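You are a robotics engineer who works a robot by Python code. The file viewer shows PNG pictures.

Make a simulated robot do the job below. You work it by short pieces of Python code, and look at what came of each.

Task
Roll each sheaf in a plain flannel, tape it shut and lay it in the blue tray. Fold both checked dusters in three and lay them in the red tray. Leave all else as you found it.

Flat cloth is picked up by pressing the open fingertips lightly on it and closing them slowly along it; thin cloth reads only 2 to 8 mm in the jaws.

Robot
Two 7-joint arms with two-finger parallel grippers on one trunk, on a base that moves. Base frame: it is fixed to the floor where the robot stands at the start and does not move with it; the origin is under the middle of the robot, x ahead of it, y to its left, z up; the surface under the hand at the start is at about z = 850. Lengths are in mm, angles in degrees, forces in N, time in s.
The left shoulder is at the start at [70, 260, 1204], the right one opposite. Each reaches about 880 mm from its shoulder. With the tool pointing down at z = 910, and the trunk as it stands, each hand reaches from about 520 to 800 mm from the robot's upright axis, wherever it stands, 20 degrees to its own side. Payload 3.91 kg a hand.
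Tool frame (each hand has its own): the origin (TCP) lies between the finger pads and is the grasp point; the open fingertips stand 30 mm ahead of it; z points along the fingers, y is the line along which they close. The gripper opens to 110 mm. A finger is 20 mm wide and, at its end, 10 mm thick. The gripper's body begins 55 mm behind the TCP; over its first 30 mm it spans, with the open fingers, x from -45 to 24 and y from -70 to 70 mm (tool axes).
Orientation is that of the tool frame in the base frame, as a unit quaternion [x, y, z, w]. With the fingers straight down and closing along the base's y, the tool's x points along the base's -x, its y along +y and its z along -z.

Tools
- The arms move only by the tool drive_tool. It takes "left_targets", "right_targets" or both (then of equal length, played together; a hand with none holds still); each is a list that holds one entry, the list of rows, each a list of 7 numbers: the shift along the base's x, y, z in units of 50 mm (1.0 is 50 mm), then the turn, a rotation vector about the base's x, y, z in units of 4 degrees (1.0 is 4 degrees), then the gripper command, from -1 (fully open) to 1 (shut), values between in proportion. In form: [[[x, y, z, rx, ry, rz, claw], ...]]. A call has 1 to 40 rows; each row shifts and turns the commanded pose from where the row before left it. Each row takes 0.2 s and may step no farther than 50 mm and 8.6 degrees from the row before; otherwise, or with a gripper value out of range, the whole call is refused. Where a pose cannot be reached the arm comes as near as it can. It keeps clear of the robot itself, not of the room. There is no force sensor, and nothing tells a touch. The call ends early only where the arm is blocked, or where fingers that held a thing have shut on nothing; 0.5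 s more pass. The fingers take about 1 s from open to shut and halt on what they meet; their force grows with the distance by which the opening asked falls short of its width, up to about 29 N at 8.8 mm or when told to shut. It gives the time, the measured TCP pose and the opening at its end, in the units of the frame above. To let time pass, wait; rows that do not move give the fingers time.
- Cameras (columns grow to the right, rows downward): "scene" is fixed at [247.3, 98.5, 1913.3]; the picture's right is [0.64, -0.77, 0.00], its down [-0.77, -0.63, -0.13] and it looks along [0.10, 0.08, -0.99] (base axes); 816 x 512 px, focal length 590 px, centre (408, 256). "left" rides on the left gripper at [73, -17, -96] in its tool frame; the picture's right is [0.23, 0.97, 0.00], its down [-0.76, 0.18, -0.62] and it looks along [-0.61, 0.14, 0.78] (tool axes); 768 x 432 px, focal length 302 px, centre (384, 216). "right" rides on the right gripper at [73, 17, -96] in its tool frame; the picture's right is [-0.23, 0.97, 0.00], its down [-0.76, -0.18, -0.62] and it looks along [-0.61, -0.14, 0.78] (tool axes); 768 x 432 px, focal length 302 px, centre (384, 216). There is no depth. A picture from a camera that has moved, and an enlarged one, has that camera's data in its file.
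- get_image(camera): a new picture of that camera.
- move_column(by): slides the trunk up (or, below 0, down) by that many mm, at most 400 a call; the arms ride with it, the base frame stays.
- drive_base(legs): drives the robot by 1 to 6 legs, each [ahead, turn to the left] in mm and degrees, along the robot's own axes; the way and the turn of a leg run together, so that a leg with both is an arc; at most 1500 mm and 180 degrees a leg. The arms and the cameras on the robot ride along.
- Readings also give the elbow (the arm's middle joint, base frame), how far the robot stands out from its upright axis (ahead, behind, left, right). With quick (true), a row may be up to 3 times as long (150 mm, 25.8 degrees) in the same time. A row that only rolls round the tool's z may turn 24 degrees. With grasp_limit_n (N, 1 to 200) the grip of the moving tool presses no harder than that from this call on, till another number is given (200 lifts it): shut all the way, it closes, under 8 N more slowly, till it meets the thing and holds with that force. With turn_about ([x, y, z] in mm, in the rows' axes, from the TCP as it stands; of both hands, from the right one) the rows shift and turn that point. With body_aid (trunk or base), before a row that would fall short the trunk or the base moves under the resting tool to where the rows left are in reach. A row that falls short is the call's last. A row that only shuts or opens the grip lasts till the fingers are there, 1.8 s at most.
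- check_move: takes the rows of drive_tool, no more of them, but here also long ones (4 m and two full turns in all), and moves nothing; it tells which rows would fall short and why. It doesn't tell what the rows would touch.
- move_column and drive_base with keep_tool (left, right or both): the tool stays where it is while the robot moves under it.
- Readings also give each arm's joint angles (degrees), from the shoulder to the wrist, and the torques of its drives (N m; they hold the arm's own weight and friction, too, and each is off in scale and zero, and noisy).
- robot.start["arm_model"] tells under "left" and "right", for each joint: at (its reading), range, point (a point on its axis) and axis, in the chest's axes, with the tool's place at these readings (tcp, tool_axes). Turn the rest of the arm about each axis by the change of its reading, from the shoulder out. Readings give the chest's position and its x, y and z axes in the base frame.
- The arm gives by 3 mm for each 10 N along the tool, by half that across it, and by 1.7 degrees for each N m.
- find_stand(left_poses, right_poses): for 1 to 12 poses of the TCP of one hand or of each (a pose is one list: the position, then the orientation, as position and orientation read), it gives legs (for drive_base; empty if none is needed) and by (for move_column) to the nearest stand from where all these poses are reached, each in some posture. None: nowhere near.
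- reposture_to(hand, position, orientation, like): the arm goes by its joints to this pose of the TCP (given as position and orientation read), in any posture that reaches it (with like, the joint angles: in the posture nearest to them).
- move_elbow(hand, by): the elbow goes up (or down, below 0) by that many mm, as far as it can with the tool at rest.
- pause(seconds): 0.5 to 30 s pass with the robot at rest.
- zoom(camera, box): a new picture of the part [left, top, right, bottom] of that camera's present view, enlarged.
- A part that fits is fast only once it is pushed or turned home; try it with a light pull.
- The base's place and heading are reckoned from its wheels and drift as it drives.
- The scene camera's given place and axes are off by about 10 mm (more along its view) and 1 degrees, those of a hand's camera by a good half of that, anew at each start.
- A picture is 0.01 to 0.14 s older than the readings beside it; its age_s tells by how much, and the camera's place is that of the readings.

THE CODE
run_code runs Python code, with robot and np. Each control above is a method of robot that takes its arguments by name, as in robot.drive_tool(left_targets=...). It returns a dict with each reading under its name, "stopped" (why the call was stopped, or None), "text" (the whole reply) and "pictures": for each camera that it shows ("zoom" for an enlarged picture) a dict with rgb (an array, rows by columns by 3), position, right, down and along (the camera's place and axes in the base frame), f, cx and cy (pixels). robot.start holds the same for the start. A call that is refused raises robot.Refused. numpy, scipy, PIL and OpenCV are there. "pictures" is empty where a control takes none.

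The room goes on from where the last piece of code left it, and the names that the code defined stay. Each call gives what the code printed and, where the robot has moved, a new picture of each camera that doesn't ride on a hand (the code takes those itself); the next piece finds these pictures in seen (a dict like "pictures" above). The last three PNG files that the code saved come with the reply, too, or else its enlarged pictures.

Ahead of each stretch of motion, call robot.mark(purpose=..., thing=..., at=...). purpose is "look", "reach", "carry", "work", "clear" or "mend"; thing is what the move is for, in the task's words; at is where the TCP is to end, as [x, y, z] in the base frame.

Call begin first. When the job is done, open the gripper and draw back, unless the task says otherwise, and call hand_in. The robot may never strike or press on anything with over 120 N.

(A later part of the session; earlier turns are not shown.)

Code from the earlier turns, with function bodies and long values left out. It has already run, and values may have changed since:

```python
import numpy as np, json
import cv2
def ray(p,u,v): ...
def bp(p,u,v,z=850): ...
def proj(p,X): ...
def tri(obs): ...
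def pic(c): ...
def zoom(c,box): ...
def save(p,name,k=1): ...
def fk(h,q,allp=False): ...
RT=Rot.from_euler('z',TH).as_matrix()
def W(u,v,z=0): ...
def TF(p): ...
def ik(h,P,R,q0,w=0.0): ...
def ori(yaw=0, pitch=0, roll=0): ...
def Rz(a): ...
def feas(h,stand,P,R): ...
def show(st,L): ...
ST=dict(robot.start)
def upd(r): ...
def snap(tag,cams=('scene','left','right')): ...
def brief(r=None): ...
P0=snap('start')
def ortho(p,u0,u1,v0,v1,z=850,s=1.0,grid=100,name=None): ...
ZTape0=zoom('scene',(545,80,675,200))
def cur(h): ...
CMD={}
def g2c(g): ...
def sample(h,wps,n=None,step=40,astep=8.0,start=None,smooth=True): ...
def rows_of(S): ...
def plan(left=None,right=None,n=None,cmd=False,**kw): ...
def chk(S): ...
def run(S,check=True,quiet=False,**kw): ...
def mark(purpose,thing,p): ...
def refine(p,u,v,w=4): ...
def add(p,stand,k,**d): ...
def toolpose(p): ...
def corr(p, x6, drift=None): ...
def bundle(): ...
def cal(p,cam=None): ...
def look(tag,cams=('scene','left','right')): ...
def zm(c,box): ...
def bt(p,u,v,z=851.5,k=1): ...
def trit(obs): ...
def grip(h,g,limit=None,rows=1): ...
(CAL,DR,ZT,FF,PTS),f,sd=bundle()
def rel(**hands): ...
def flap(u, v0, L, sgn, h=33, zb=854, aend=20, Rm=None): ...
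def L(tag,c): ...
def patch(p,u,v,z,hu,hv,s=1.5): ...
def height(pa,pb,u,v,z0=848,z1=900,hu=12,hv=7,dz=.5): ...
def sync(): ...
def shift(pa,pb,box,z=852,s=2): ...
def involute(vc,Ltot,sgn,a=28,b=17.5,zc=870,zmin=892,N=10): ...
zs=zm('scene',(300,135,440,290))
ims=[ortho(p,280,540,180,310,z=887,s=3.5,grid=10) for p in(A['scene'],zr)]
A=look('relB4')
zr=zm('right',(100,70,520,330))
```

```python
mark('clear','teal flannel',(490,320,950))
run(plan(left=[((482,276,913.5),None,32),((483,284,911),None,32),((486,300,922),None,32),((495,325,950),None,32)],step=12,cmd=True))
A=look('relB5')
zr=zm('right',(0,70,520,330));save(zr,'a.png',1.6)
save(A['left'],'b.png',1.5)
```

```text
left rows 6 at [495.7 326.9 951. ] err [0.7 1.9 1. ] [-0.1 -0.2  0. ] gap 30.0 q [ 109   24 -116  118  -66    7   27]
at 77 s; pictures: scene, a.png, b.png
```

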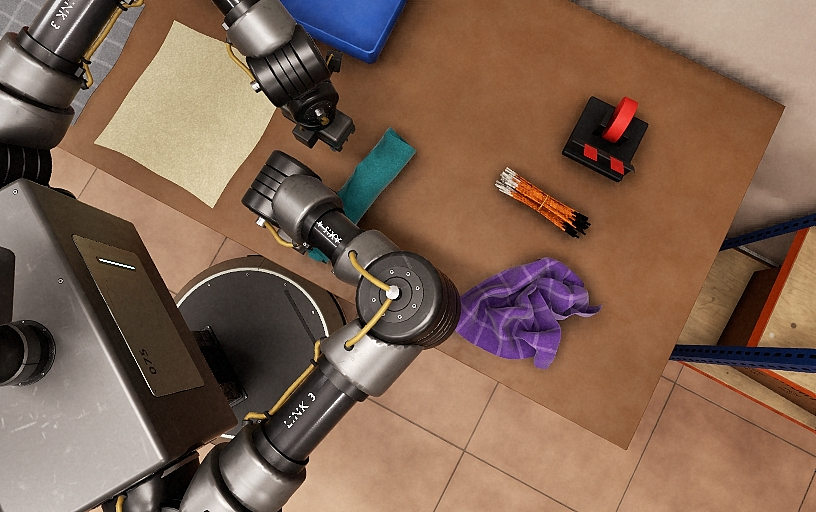

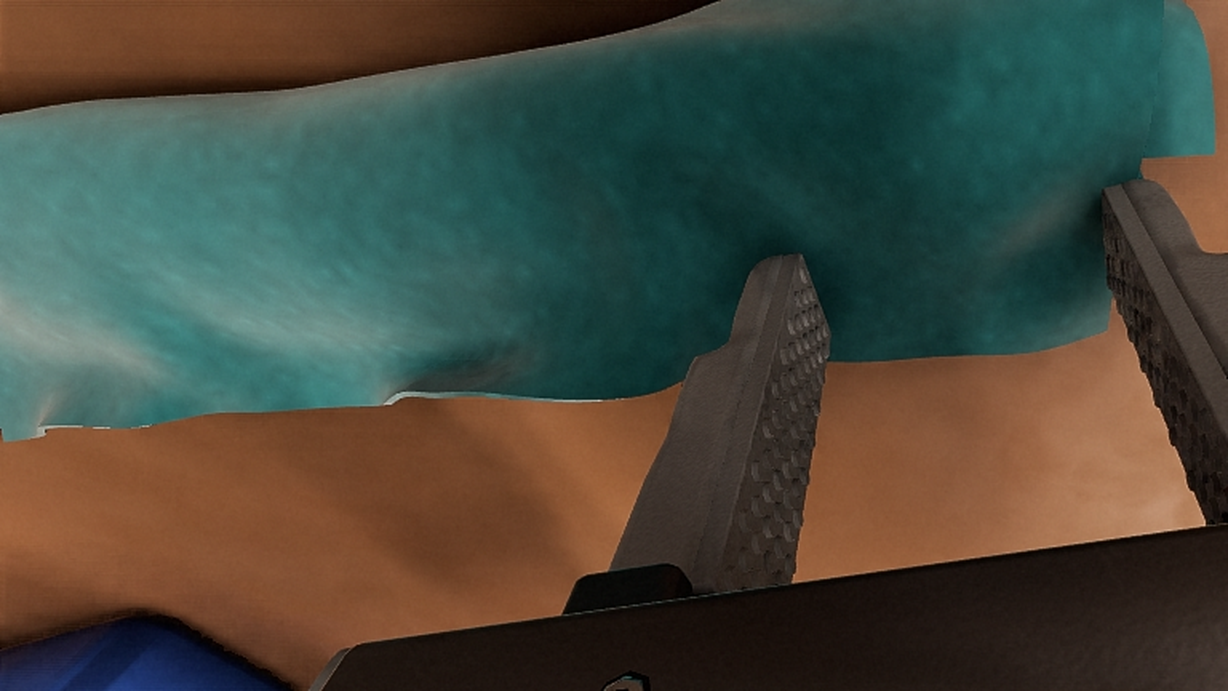

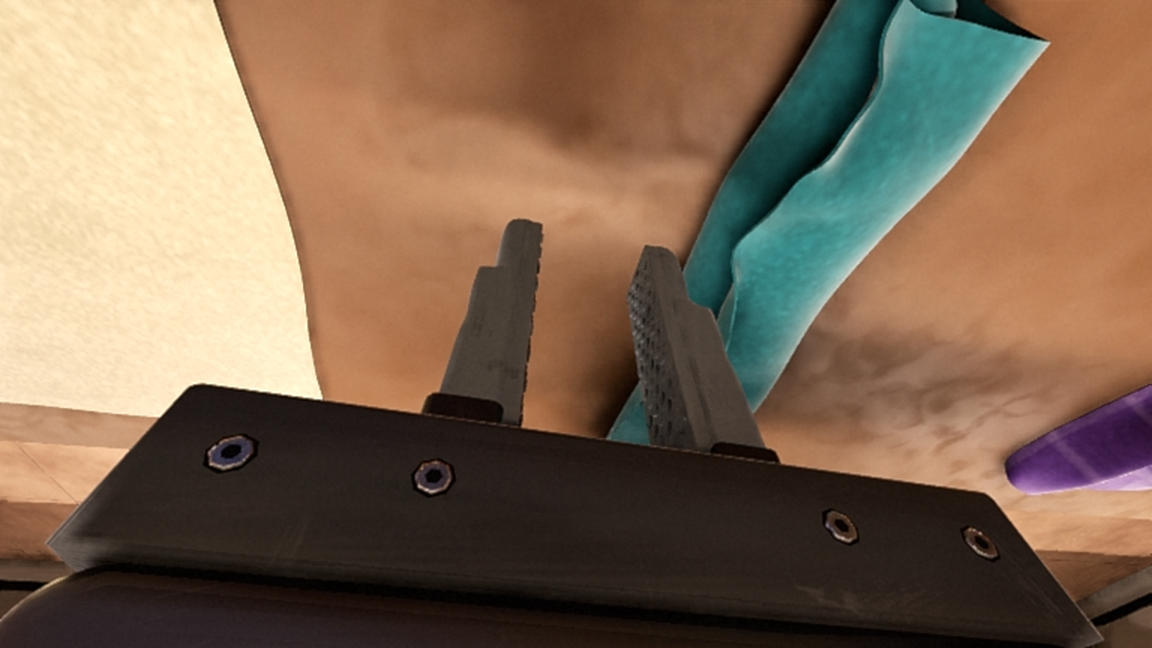

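```python
ZP=cal(ZTape0,'scene');l0=corr(P0['left'],CAL['left'],DR[0])
o,d1=ray(l0,70/2,407.5/2);_,d2=ray(l0,300/2,410/2);n=np.cross(d1,d2);n/=np.linalg.norm(n);print(TF(n),np.degrees(np.arccos(abs(n[2]))))
def onplane(p,u,v,o,n):
    a,d=ray(p,u,v);return TF(a+d*((o-a)@n)/(d@n)).round(1)
for nm,px in(('s1',[(300,271),(353,297),(295,320),(351,346)]),('s2',[(410,325),(463,351),(411,376),(467,404)])):
    print(nm,[onplane(ZP,u,v,o,n) for u,v in px])
print('base',[bt(ZP,u,v,z) for u,v,z in((203,318,851),(446,437,851),(331,69,865),(572,187,865))])
```

```text
[0.79 0.   0.61] 52.631316780458796
s1 [array([710.5, -78.6, 918.3]), array([ 711.5, -103.1,  917.2]), array([665.2, -78.7, 977.6]), array([ 667.4, -102.9,  975. ])]
s2 [array([ 712.4, -129.4,  916.1]), array([ 713.3, -153.9,  915.1]), array([ 667.9, -128.9,  974.4]), array([ 668.4, -153.2,  974. ])]
base [array([700.7, -58.2, 851. ]), array([ 703.2, -176.5,  851. ]), array([824.4, -56.2, 865. ]), array([ 826.2, -173.6,  865. ])]
at 77 s; pictures: none, as the robot has not moved
```

```python
TP=37.4;td=np.array([np.sin(np.radians(TP)),0,-np.cos(np.radians(TP))])
E2=np.array([668,-141,974.])
pre=E2-td*65
S=plan(right=[((354,266,945),ori(88),54),((430,130,1010),ori(90,12),44),((560,-80,1055),ori(90,30),34),(pre,ori(90,TP),30)],step=42,cmd=True)
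mark('reach','tape',pre)
run(S)
A=look('tape0')
zr=zm('right',(200,0,560,270));save(zr,'a.png',1.6)
zs=zm('scene',(295,115,435,275));save(zs,'b.png',1.5)
```

```text
right rows 14 at [ 629.  -140.6 1026.3] err [0.5 0.4 0.7] [-0.1  0.3  0.1] gap 30.5 q [ 100   10 -117   42  -40   20   16]
at 80 s; pictures: scene, a.png, b.png
```

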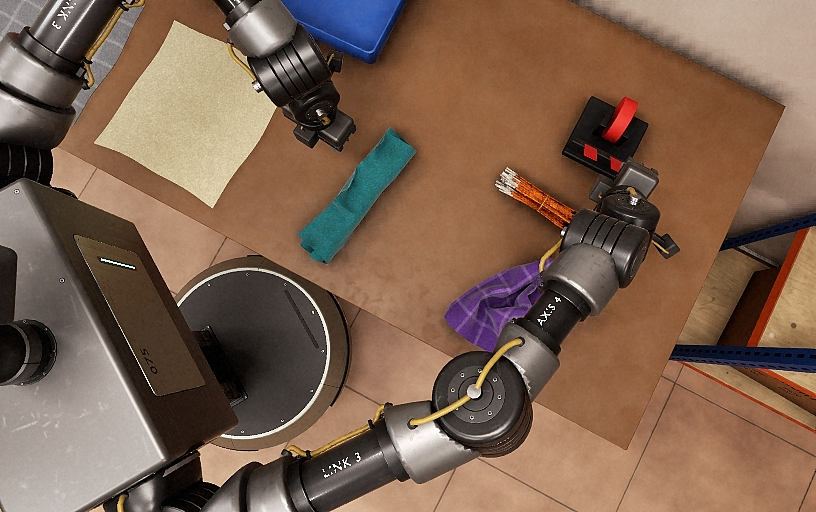

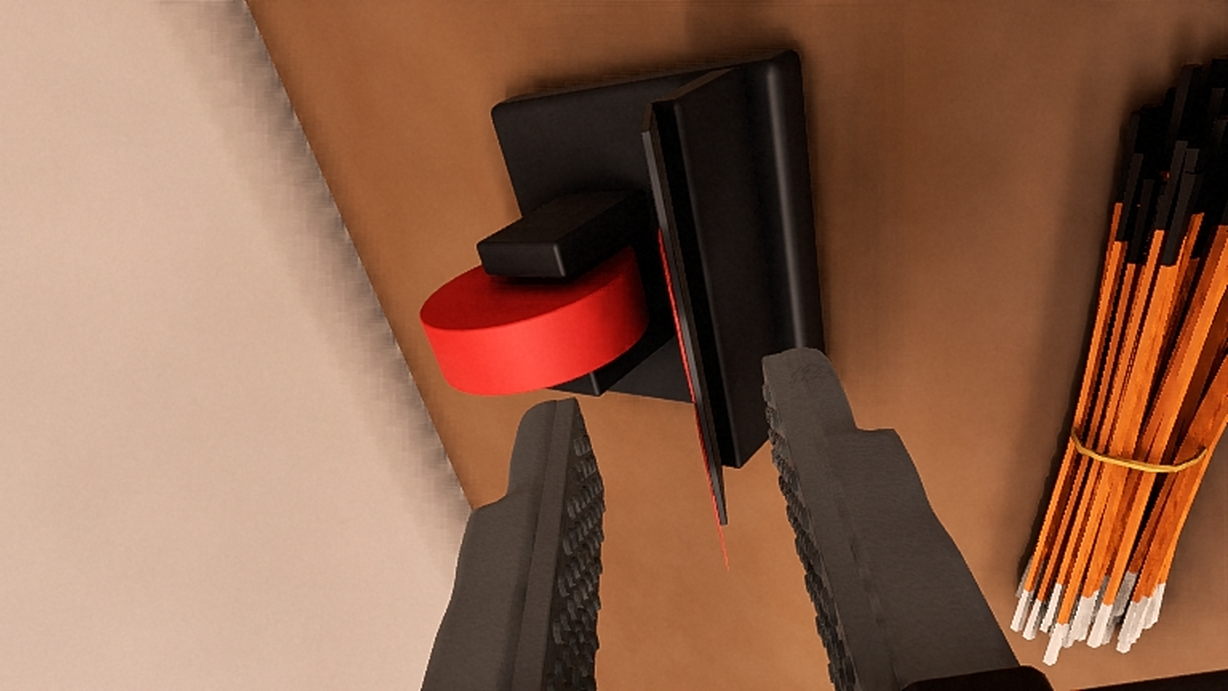

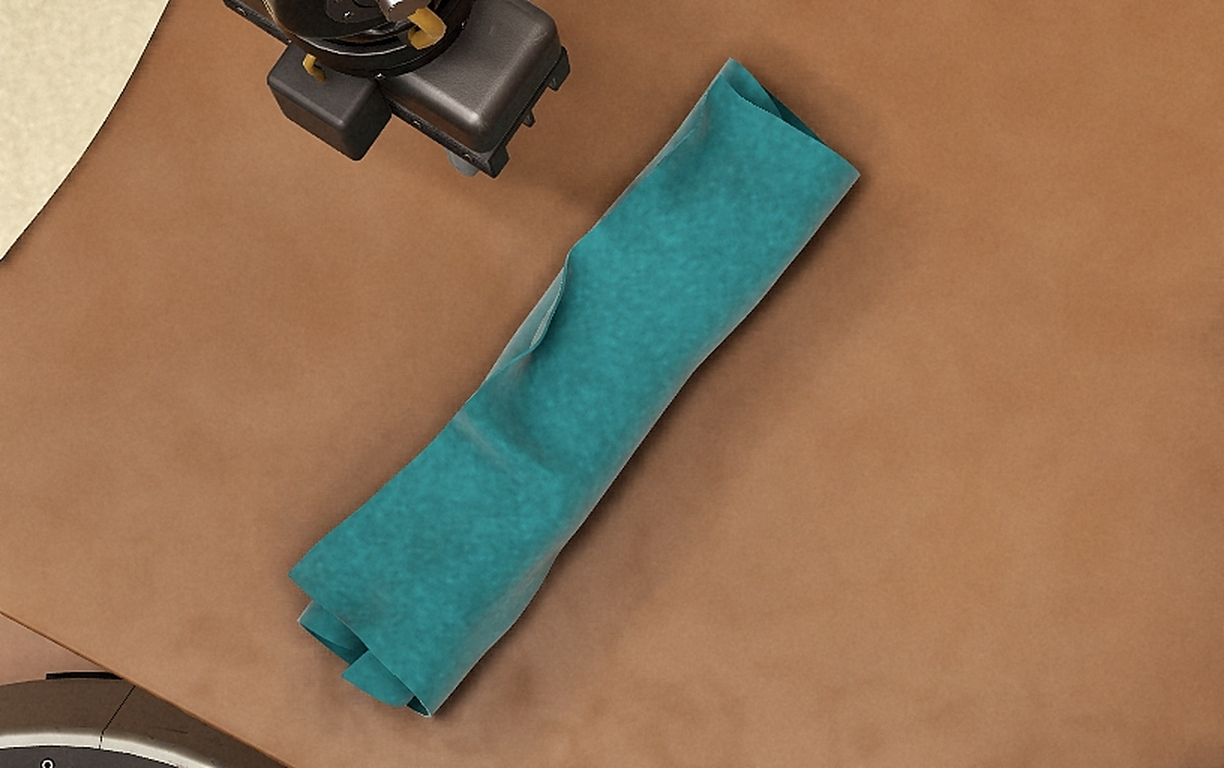

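```python
z2=zm('right',(350,70,470,235));save(z2,'a.png',1.8)
print('s2 base right',trit([(zr,661/1.6,228/1.6),(ZP,463,351)]))
print('s1 free left',trit([(zr,729/1.6,570/1.6),(ZP,295,320)]))
print('bar right top',trit([(zr,643/1.6,130/1.6),(ZP,514,391)]),'bar left top',trit([(zr,722/1.6,524/1.6),(ZP,248,257)]))
print(TF(zr['position']))
im=cv2.resize(z2['rgb'],None,fx=1.8,fy=1.8,interpolation=cv2.INTER_CUBIC)
for P in([710.5,-78.6,918.3],[711.5,-103.1,917.2],[665.2,-78.7,977.6],[667.4,-102.9,975.],[712.4,-129.4,916.1],[713.3,-153.9,915.1],[667.9,-128.9,974.4],[668.4,-153.2,974.]):
    cv2.circle(im,tuple(np.round(proj(z2,W(*P))*1.8).astype(int)),3,(0,255,0),-1)
save(im,'a.png')
```

```text
s2 base right (array([ 704.2, -149.5,  929.4]), [array([-6.5, -2.1]), array([-6.5,  3.9])])
s1 free left (array([664.7, -78.5, 975.8]), [array([-2.8, -0.5]), array([-2.3,  2.3])])
bar right top (array([ 697.5, -174.4,  935.4]), [array([-4. , -1.8]), array([-4. ,  1.9])]) bar left top (array([696.4, -54.8, 935.7]), [array([-2.7, -0.5]), array([-2.7,  2.6])])
[ 567.76 -210.85 1094.99]
at 80 s; pictures: a.png
```

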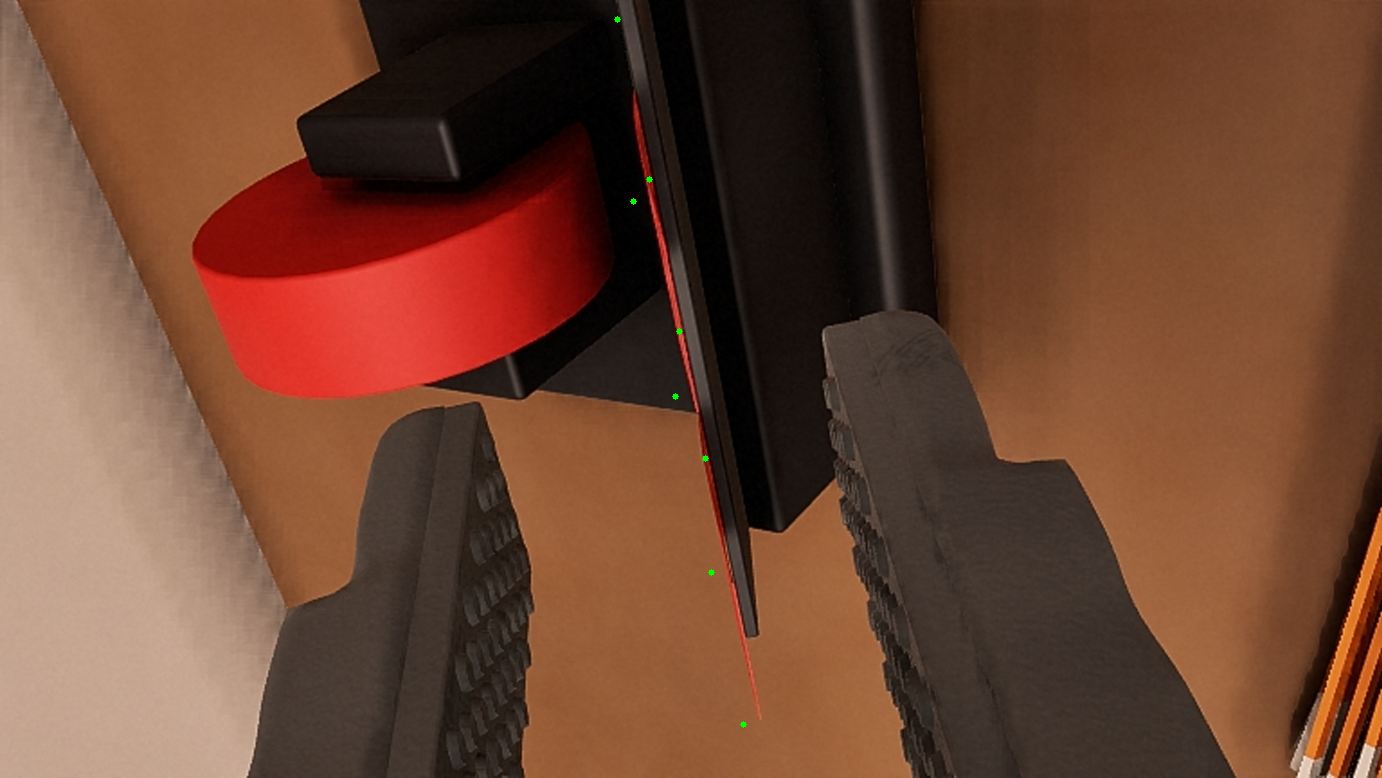

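```python
E2=np.array([666.5,-141,973.5]);tn=np.array([np.cos(np.radians(TP)),0,np.sin(np.radians(TP))])
G2=E2-16*td-np.array([.5,.4,.7])
mark('reach','tape',G2)
run(plan(right=[(G2,ori(90,TP),18)],step=16,cmd=True))
A=look('tape1',('right',));za=zm('right',(320,70,500,235))
grip('right',0)
B=look('tape2',('right',));zb=zm('right',(320,70,500,235))
save(np.vstack([za['rgb'],zb['rgb']]),'a.png',1.4)
```

```text
right rows 4 at [ 657.  -140.4  986.1] err [0.7 1.  0.6] [ 0.1  0.3 -0. ] gap 18.5 q [  92   -2 -128   16  -33   35   18]
gap [1.4] None
at 82 s; pictures: scene, a.png
```

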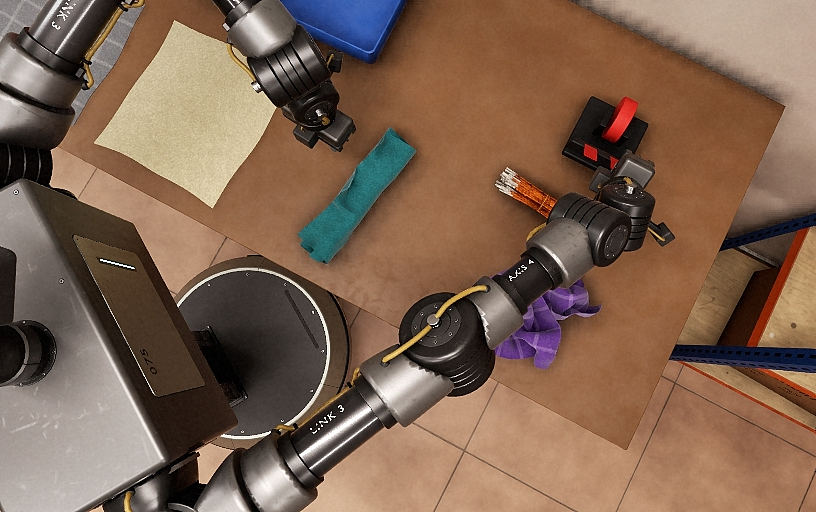

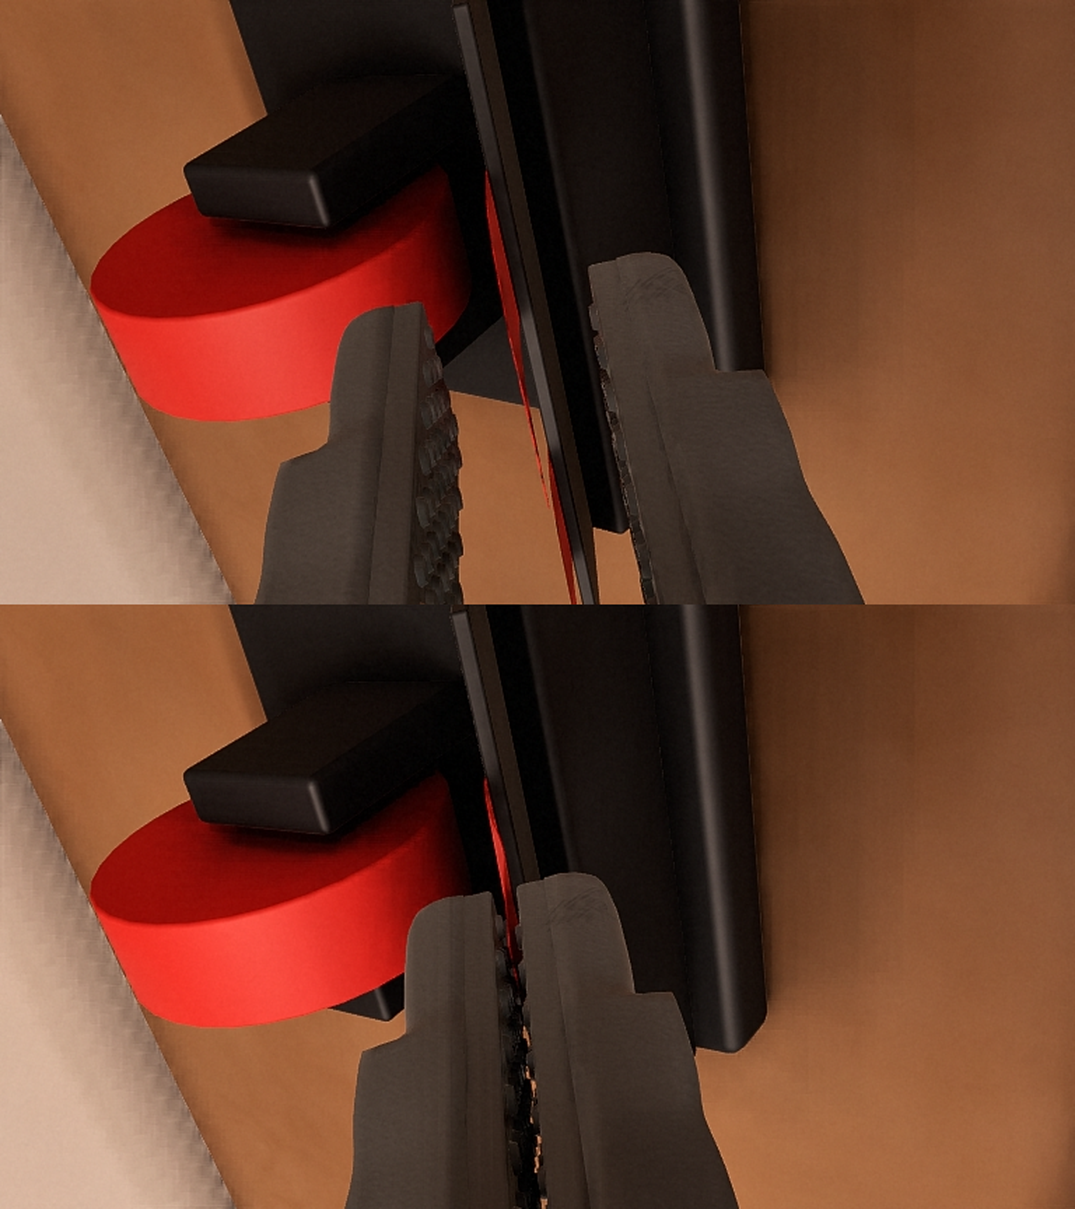

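```python
c=CMD['right'][0]
S=plan(right=[(c+tn*8,ori(90,TP+2),0),(c+tn*17-td*2,ori(90,TP+4),0),(c+tn*26-td*12,ori(90,TP+4),0),(c+tn*28-td*30,ori(90,TP+3),0)],step=8,cmd=True)
print(chk(S))
mark('work','tape',S['right'][-1][0])
run(S)
B=look('tape3');zb=zm('right',(280,30,520,235));zs=zm('scene',(545,80,690,210))
save(zb,'a.png',1.4);save(zs,'b.png',1.3)
```

```text
every row is in reach
right rows 7 at [ 660.2 -140.6 1027.3] err [-0.1  0.8  1. ] [-0.1 -0.3 -0. ] gap 1.4 q [  96    2 -117   24  -38   26   12]
at 84 s; pictures: scene, a.png, b.png
```

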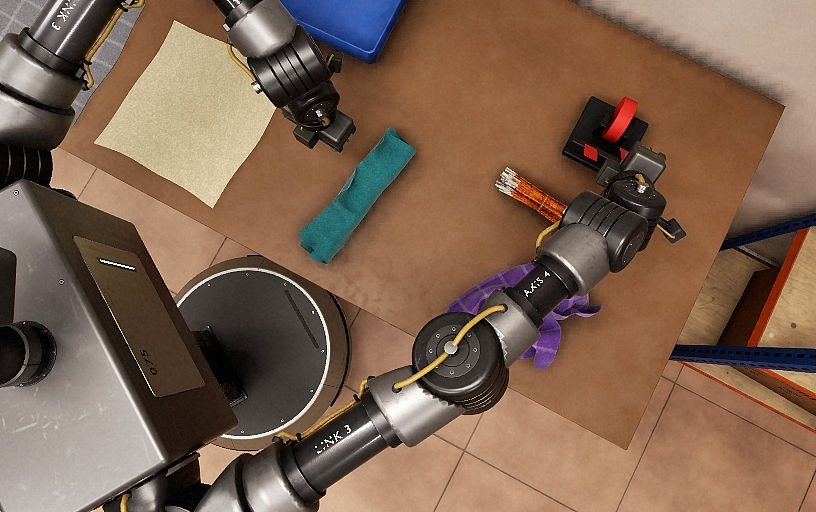

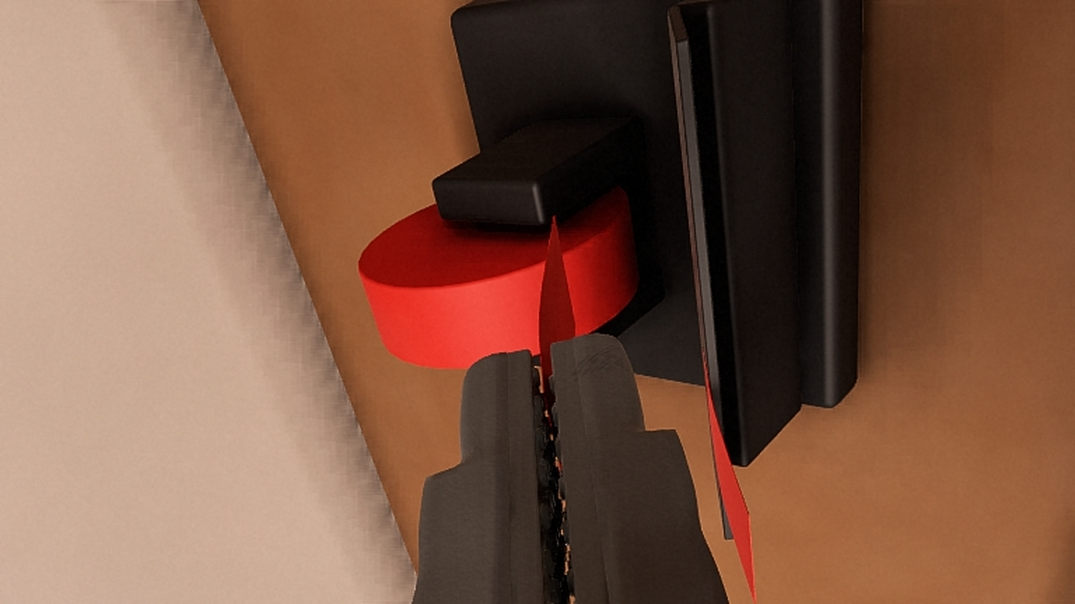

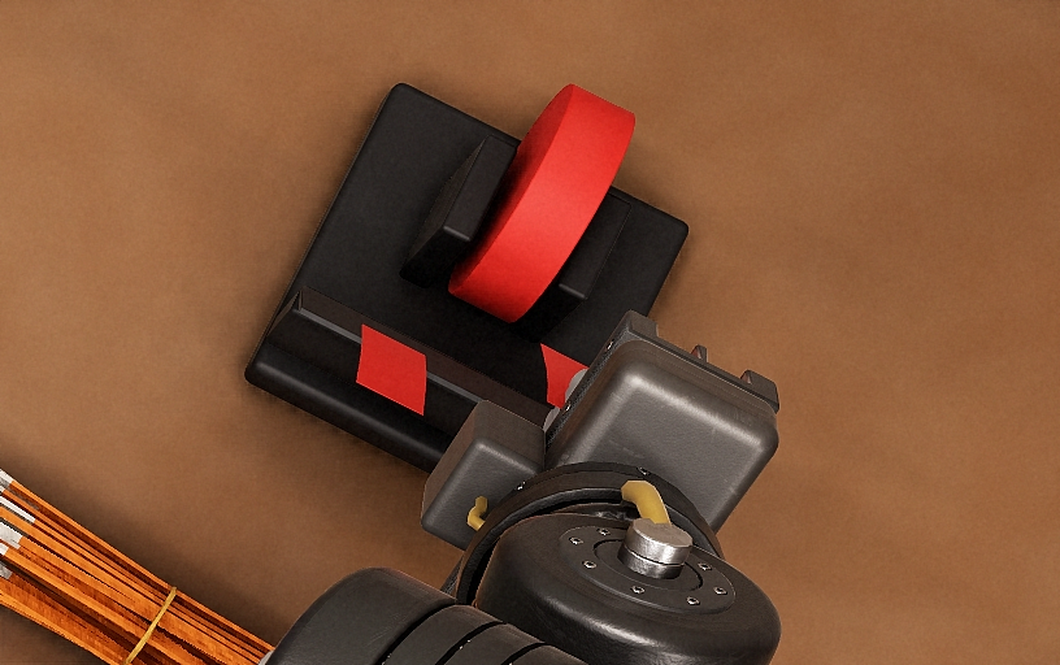

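```python
zs=zm('scene',(295,115,435,275));zl=zm('left',(370,0,720,310))
ims=[ortho(p,290,600,180,300,z=884,s=3.2,grid=10) for p in(zs,zl)]
save(np.hstack(ims),'b.png');save(zl,'a.png',1.7)
for u in(430,450,470,490,510):
    print(u,[(v,)+height(zs,zl,u,v,z0=860,z1=902,dz=1,hu=9,hv=4) for v in(254,248,242,236,228,220,212)])
```

```text
430 [(254, 887.0, 0.53), (248, 895.0, 0.52), (242, 888.0, 0.46), (236, 887.0, 0.72), (228, 888.0, 0.51), (220, 890.0, 0.29), (212, 873.0, 0.59)]
450 [(254, 879.0, 0.49), (248, 901.0, 0.71), (242, 887.0, 0.58), (236, 887.0, 0.8), (228, 887.0, 0.3), (220, 892.0, 0.2), (212, 864.0, 0.39)]
470 [(254, 880.0, 0.69), (248, 886.0, 0.73), (242, 887.0, 0.79), (236, 888.0, 0.8), (228, 865.0, 0.27), (220, 869.0, 0.38), (212, 885.0, 0.42)]
490 [(254, 886.0, 0.36), (248, 886.0, 0.52), (242, 886.0, 0.8), (236, 887.0, 0.76), (228, 887.0, 0.6), (220, 886.0, 0.42), (212, 889.0, 0.35)]
510 [(254, 892.0, 0.86), (248, 882.0, 0.36), (242, 890.0, 0.46), (236, 889.0, 0.54), (228, 888.0, 0.62), (220, 887.0, 0.36), (212, 876.0, 0.37)]
at 84 s; pictures: b.png, a.png
```

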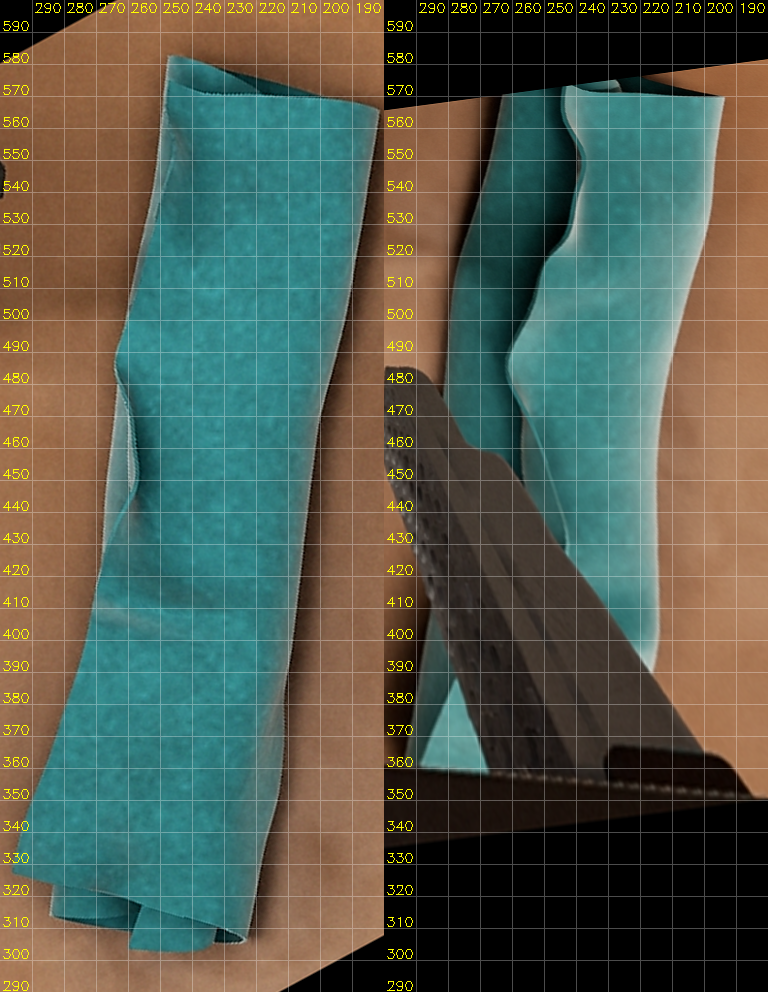

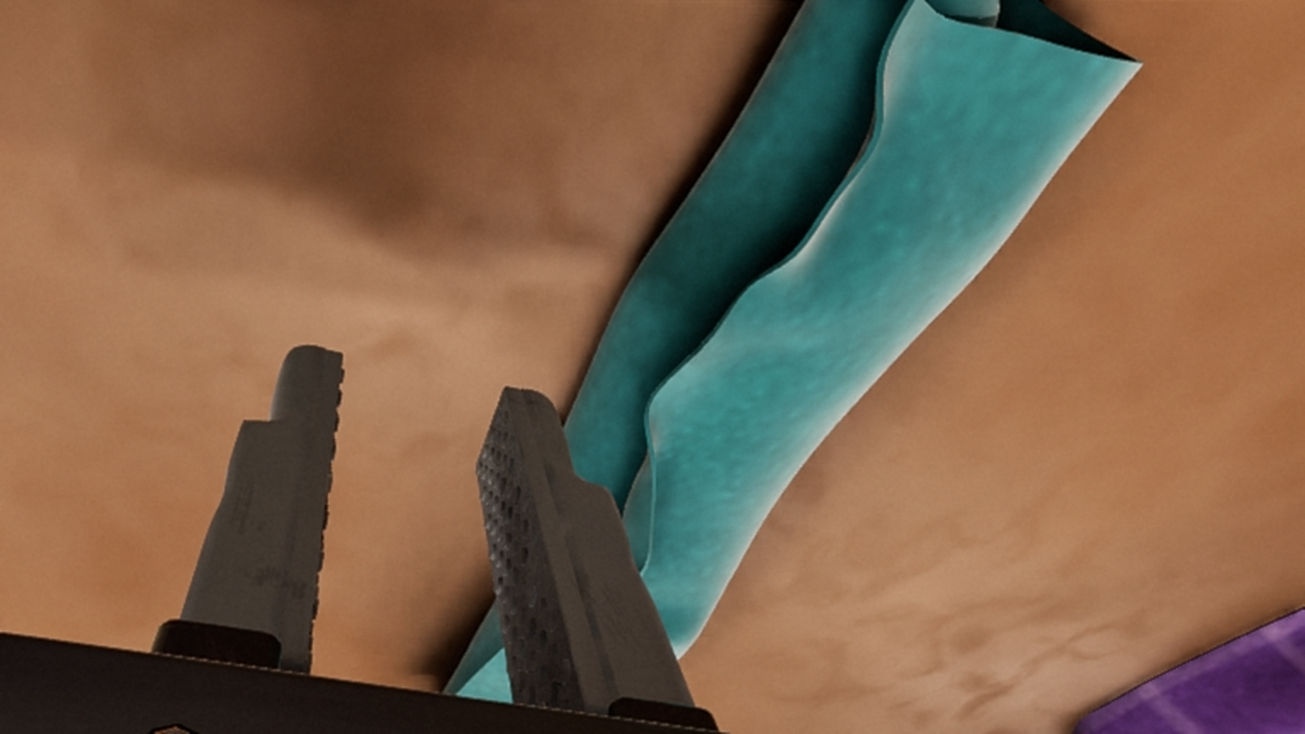

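```python
YA=-7.5
def oriR(roll,yaw=180,ya=None):  # roll about the parcel's axis
    return Rz(YA if ya is None else ya)@ori(yaw,0,roll)
S=plan(right=[((600,-60,1050),ori(105,30),0),((490,150,1030),ori(150,8),0),((456,270,1000),oriR(0),0),((455,287,950),oriR(0),0)],
       left=[((485,380,975),oriR(-25),14),((468,415,955),oriR(-55),0)],step=40,cmd=True)
print(len(S['right']),chk(S))
mark('carry','tape',(455,287,950))
run(S)
A=look('tapeAt')
save(np.vstack([A['left']['rgb'],A['right']['rgb']]),'a.png',1.5)
```

```text
15 every row is in reach
left rows 14 at [468.3 416.5 955.6] err [0.3 1.5 0.6] [-0.1 -0.2 -0.2] gap 0.0 q [  86   77 -112  136  -18   -3  -22]
right rows 14 at [455.1 287.5 950.1] err [0.1 0.5 0.1] [ 0.   0.1 -0.3] gap 1.4 q [ 106  -20 -110   80  -67   19  -12]
at 88 s; pictures: scene, a.png
```

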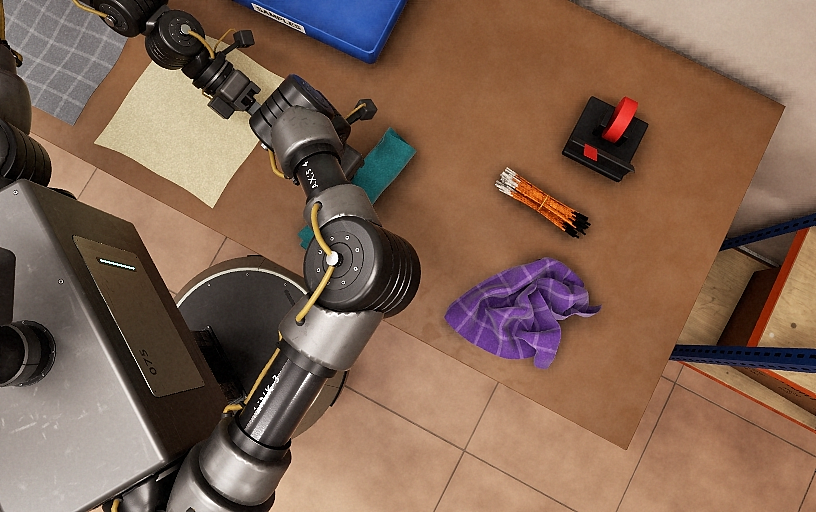

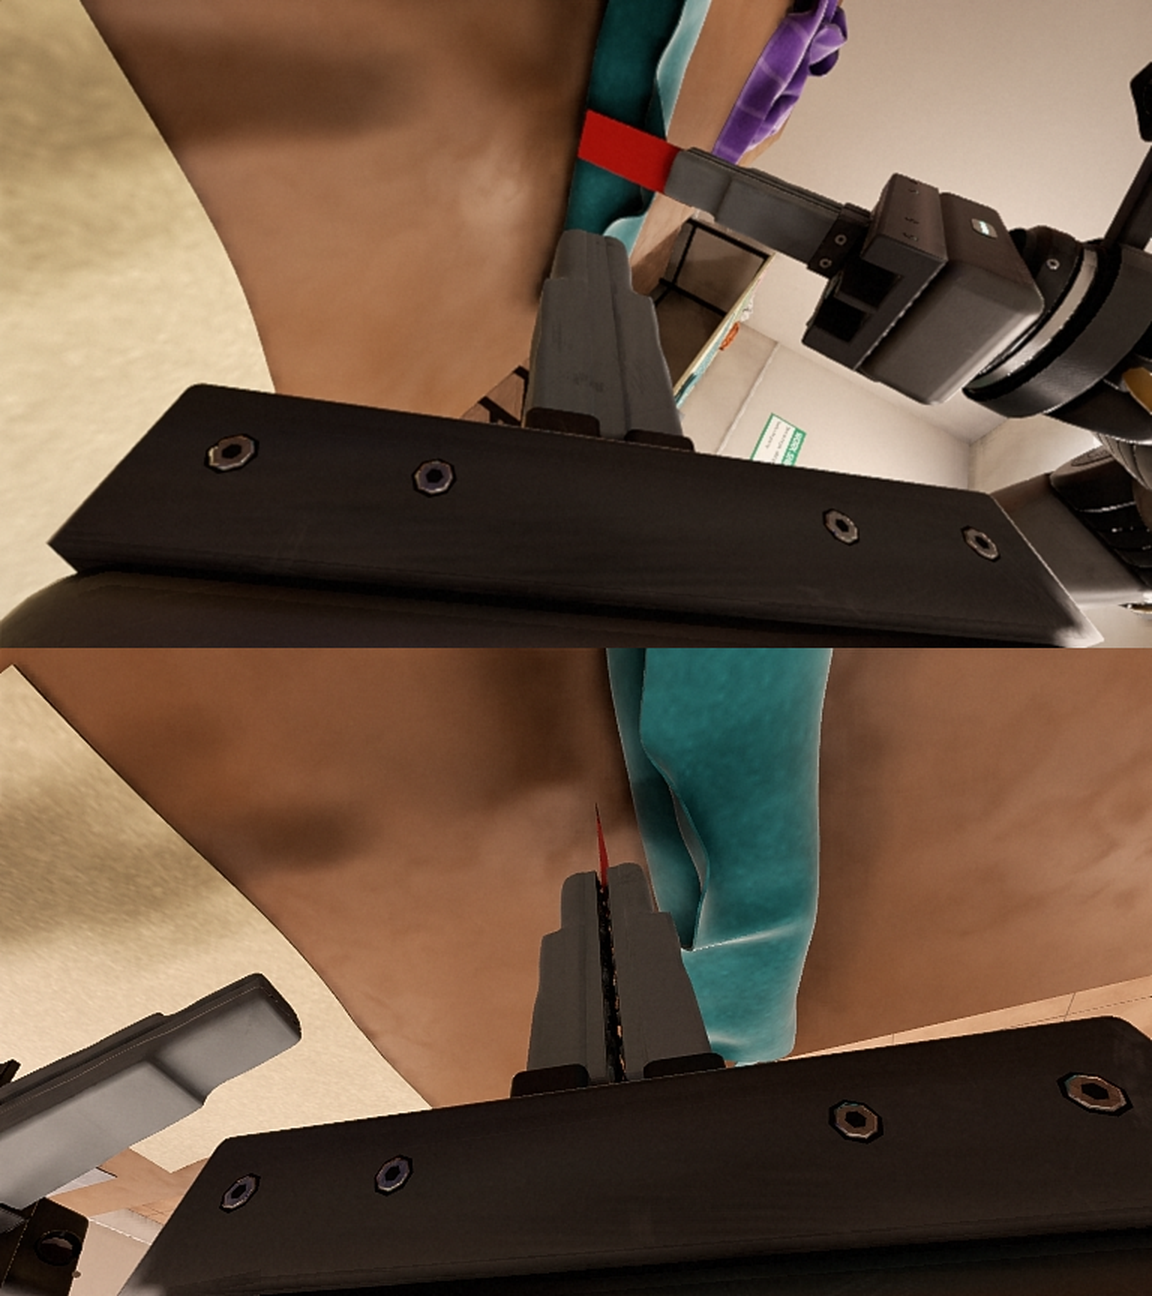

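```python
zl=zm('left',(350,0,520,170));zr=zm('right',(370,0,570,230))
print('tape end far',trit([(A['left'],588/1.5,109/1.5),(A['right'],596/1.5,155/1.5)]))
save(zl,'a.png',1.6);save(zr,'b.png',1.6)
# side profile: sweep vertical planes along the roll
def vpatch(p,u,v,z,hu=14,hz=3,s=2):
    us=np.arange(-hu,hu,1/s);zs=np.arange(-hz,hz,1/s);U,Z=np.meshgrid(us,zs)
    P=np.stack([u+U,v+U*np.tan(np.radians(YA)),z+Z],-1)@RT.T;uv=proj(p,P).astype(np.float32)
    g=p['rgb'].astype(np.float32).mean(2);g=cv2.GaussianBlur(g,(0,0),1.2)-cv2.GaussianBlur(g,(0,0),8)
    return cv2.remap(g,uv[...,0]-.5,uv[...,1]-.5,cv2.INTER_LINEAR)
# silhouettes: bottom of the side in the left camera, outermost bulge in the right camera
for z in(855,862,868,874):print(z,bt(A['right'],628/1.5,120/1.5,z),bt(A['right'],645/1.5,205/1.5,z))
```

```text
tape end far (array([466.3, 285.8, 865.2]), [array([0. , 0.4]), array([-0.1, -0.6])])
855 [470.9 270.7 855. ] [434.5 274.  855. ]
862 [472.9 270.7 862. ] [437.9 273.9 862. ]
868 [474.6 270.7 868. ] [440.8 273.8 868. ]
874 [476.3 270.7 874. ] [443.6 273.7 874. ]
at 88 s; pictures: a.png, b.png
```

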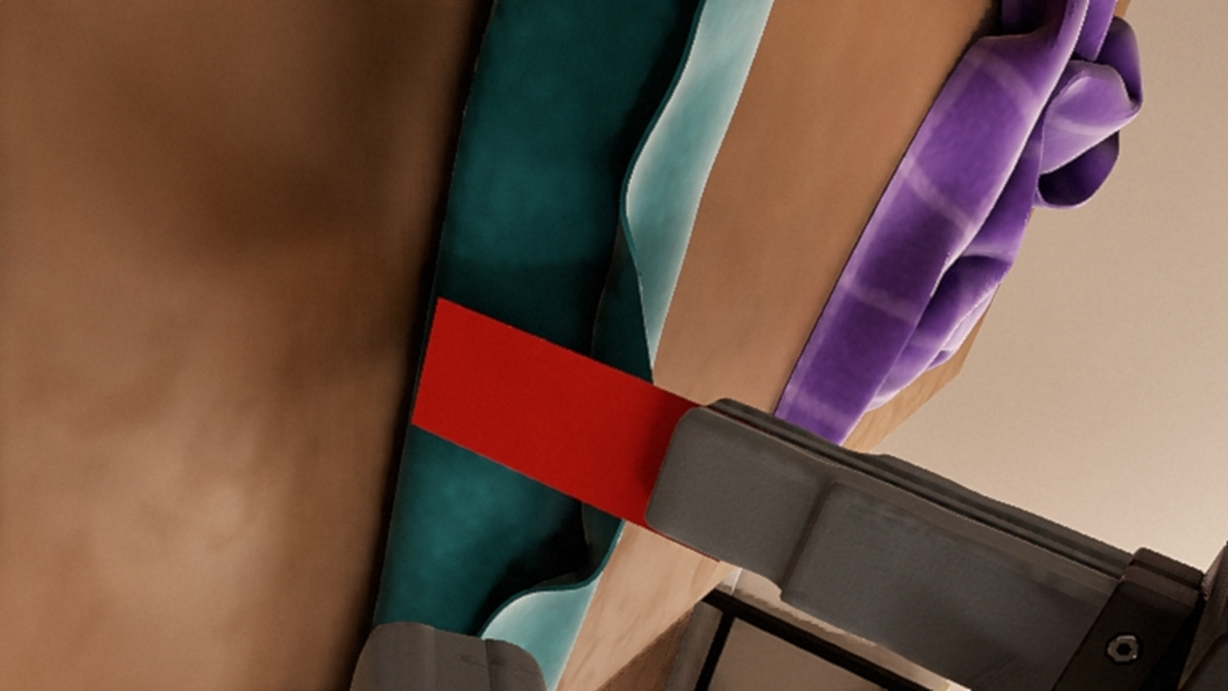

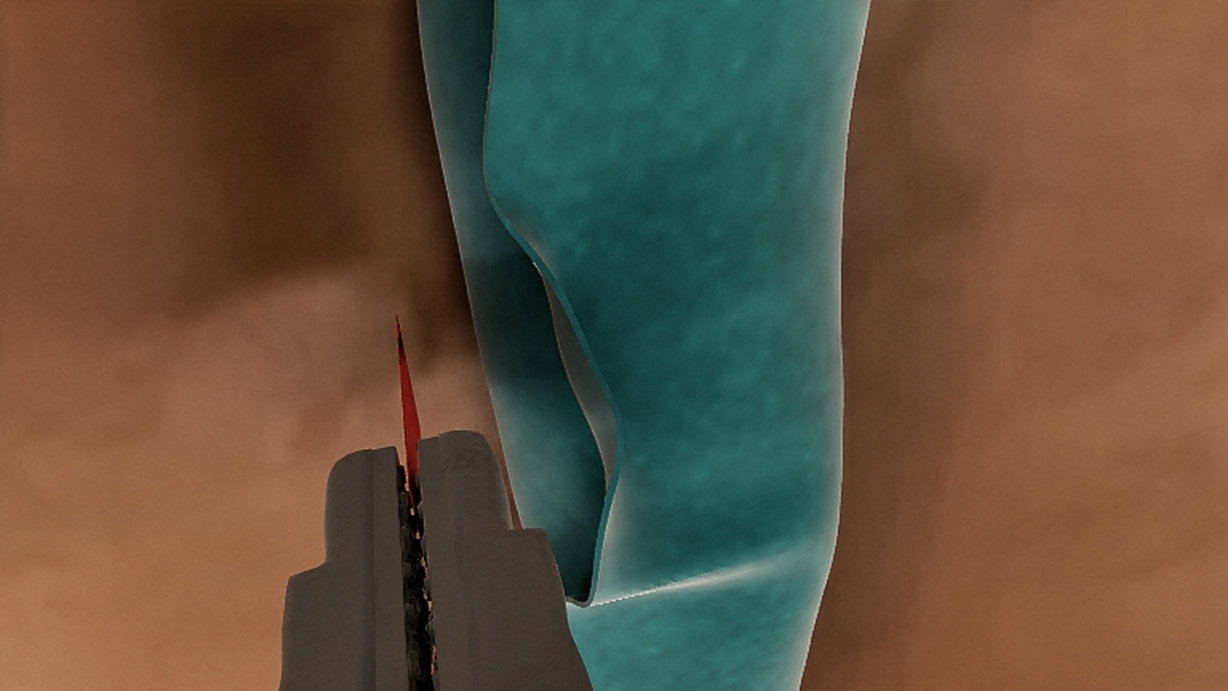

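```python
def tipw(u,v,z,roll,gap=0,yaw=180,ya=None):
    R=oriR(roll,yaw,ya);return (np.array([u,v,z])-30*R[:,2],R,gap)
S=plan(right=[tipw(454.5,279,912,0),tipw(454,270,912,2),tipw(453,260,910,14),tipw(452,250,906,27)],step=8,astep=6,cmd=True)
mark('work','tape',S['right'][-1][0])
run(S)
A=look('tapeOn1')
zl=zm('left',(350,0,520,170));zr=zm('right',(300,40,520,250))
save(zl,'a.png',1.4);save(zr,'b.png',1.4)
```

```text
right rows 7 at [450.8 237.  933.1] err [0.6 0.5 0.4] [-0.1  0.2 -0.2] gap 1.4 q [  95    4 -106   91  -50   16  -21]
at 90 s; pictures: scene, a.png, b.png
```

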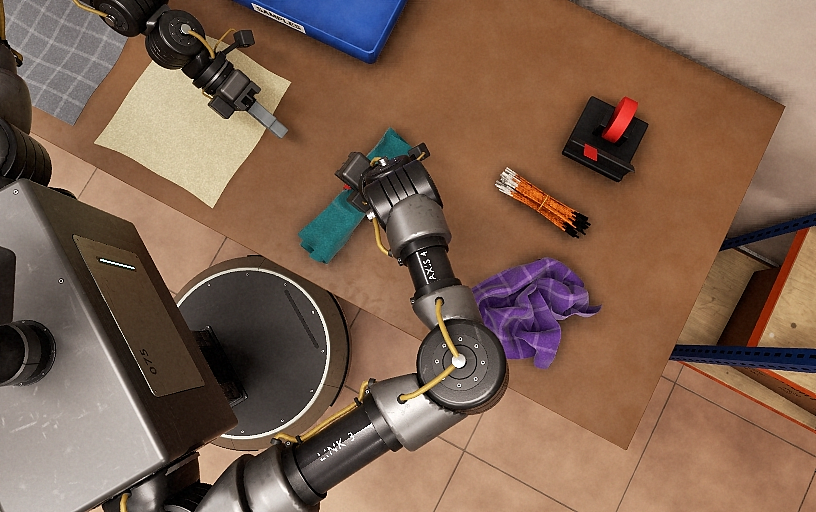

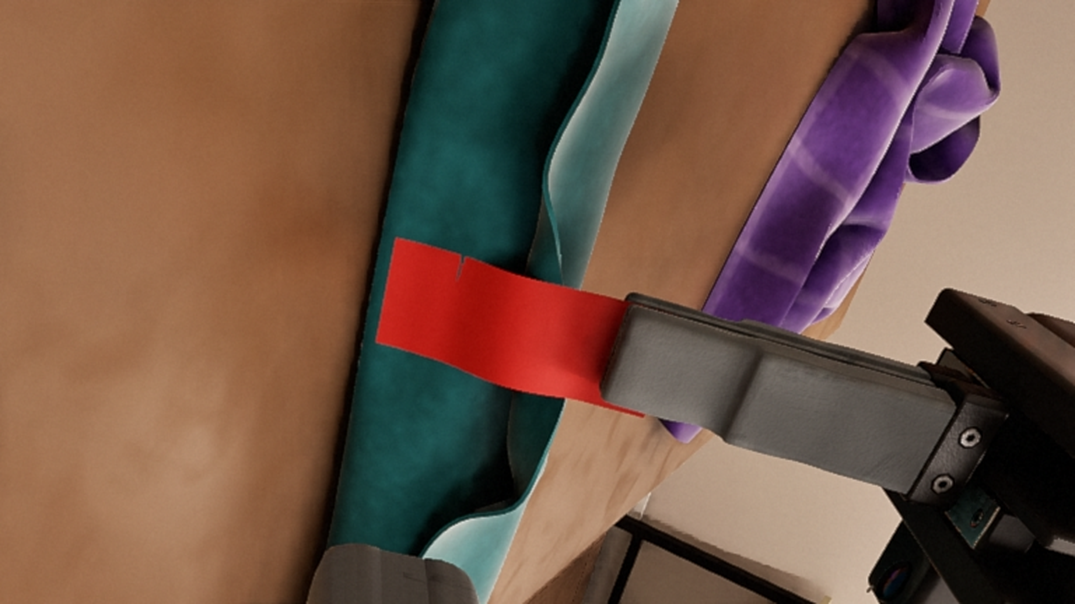

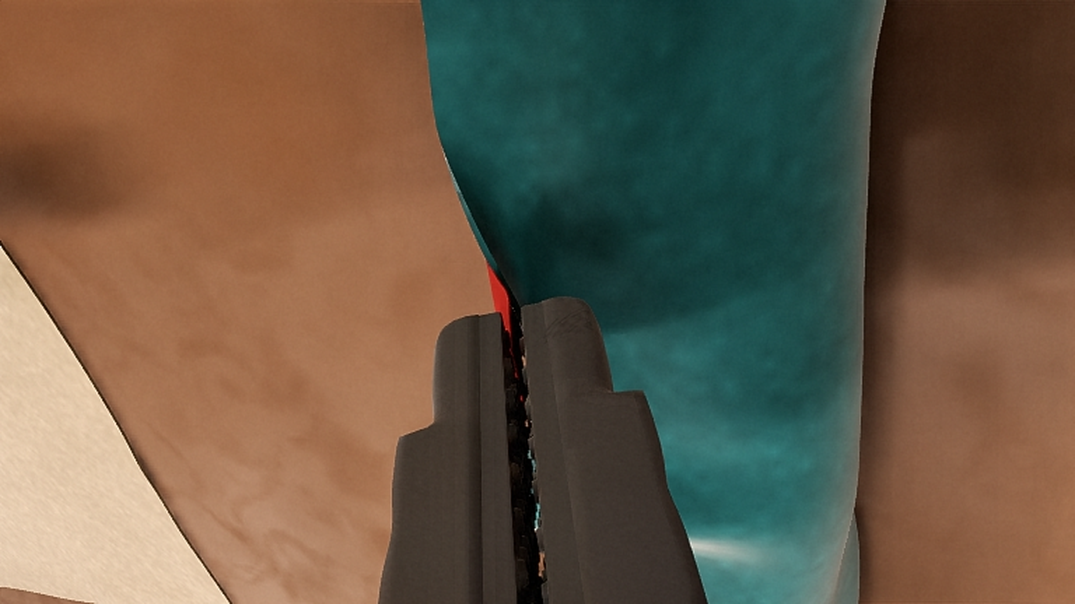

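```python
S=plan(right=[tipw(451.3,244,903,40),tipw(450.5,238.5,898.5,52),tipw(450.2,236,896,56)],step=6,astep=6,cmd=True)
mark('work','tape',S['right'][-1][0])
run(S)
A=look('tapeOn2')
zl=zm('left',(350,0,520,170));zr=zm('right',(300,40,520,250));zs=zm('scene',(315,150,395,215))
save(zl,'a.png',1.4);save(zr,'b.png',1.4);save(zs,'c.png',1.3);print(ST['right_joint torques'])
```

```text
right rows 6 at [447.4 212.1 912.6] err [ 0.4  0.7 -0.2] [ 0.   0.1 -0.2] gap 1.4 q [  80   18 -101   88  -33   29  -36]
[22.88, 0.64, 9.7, 0.98, 1.53, 0.53, -0.1]
at 91 s; pictures: scene, a.png, b.png, c.png
```

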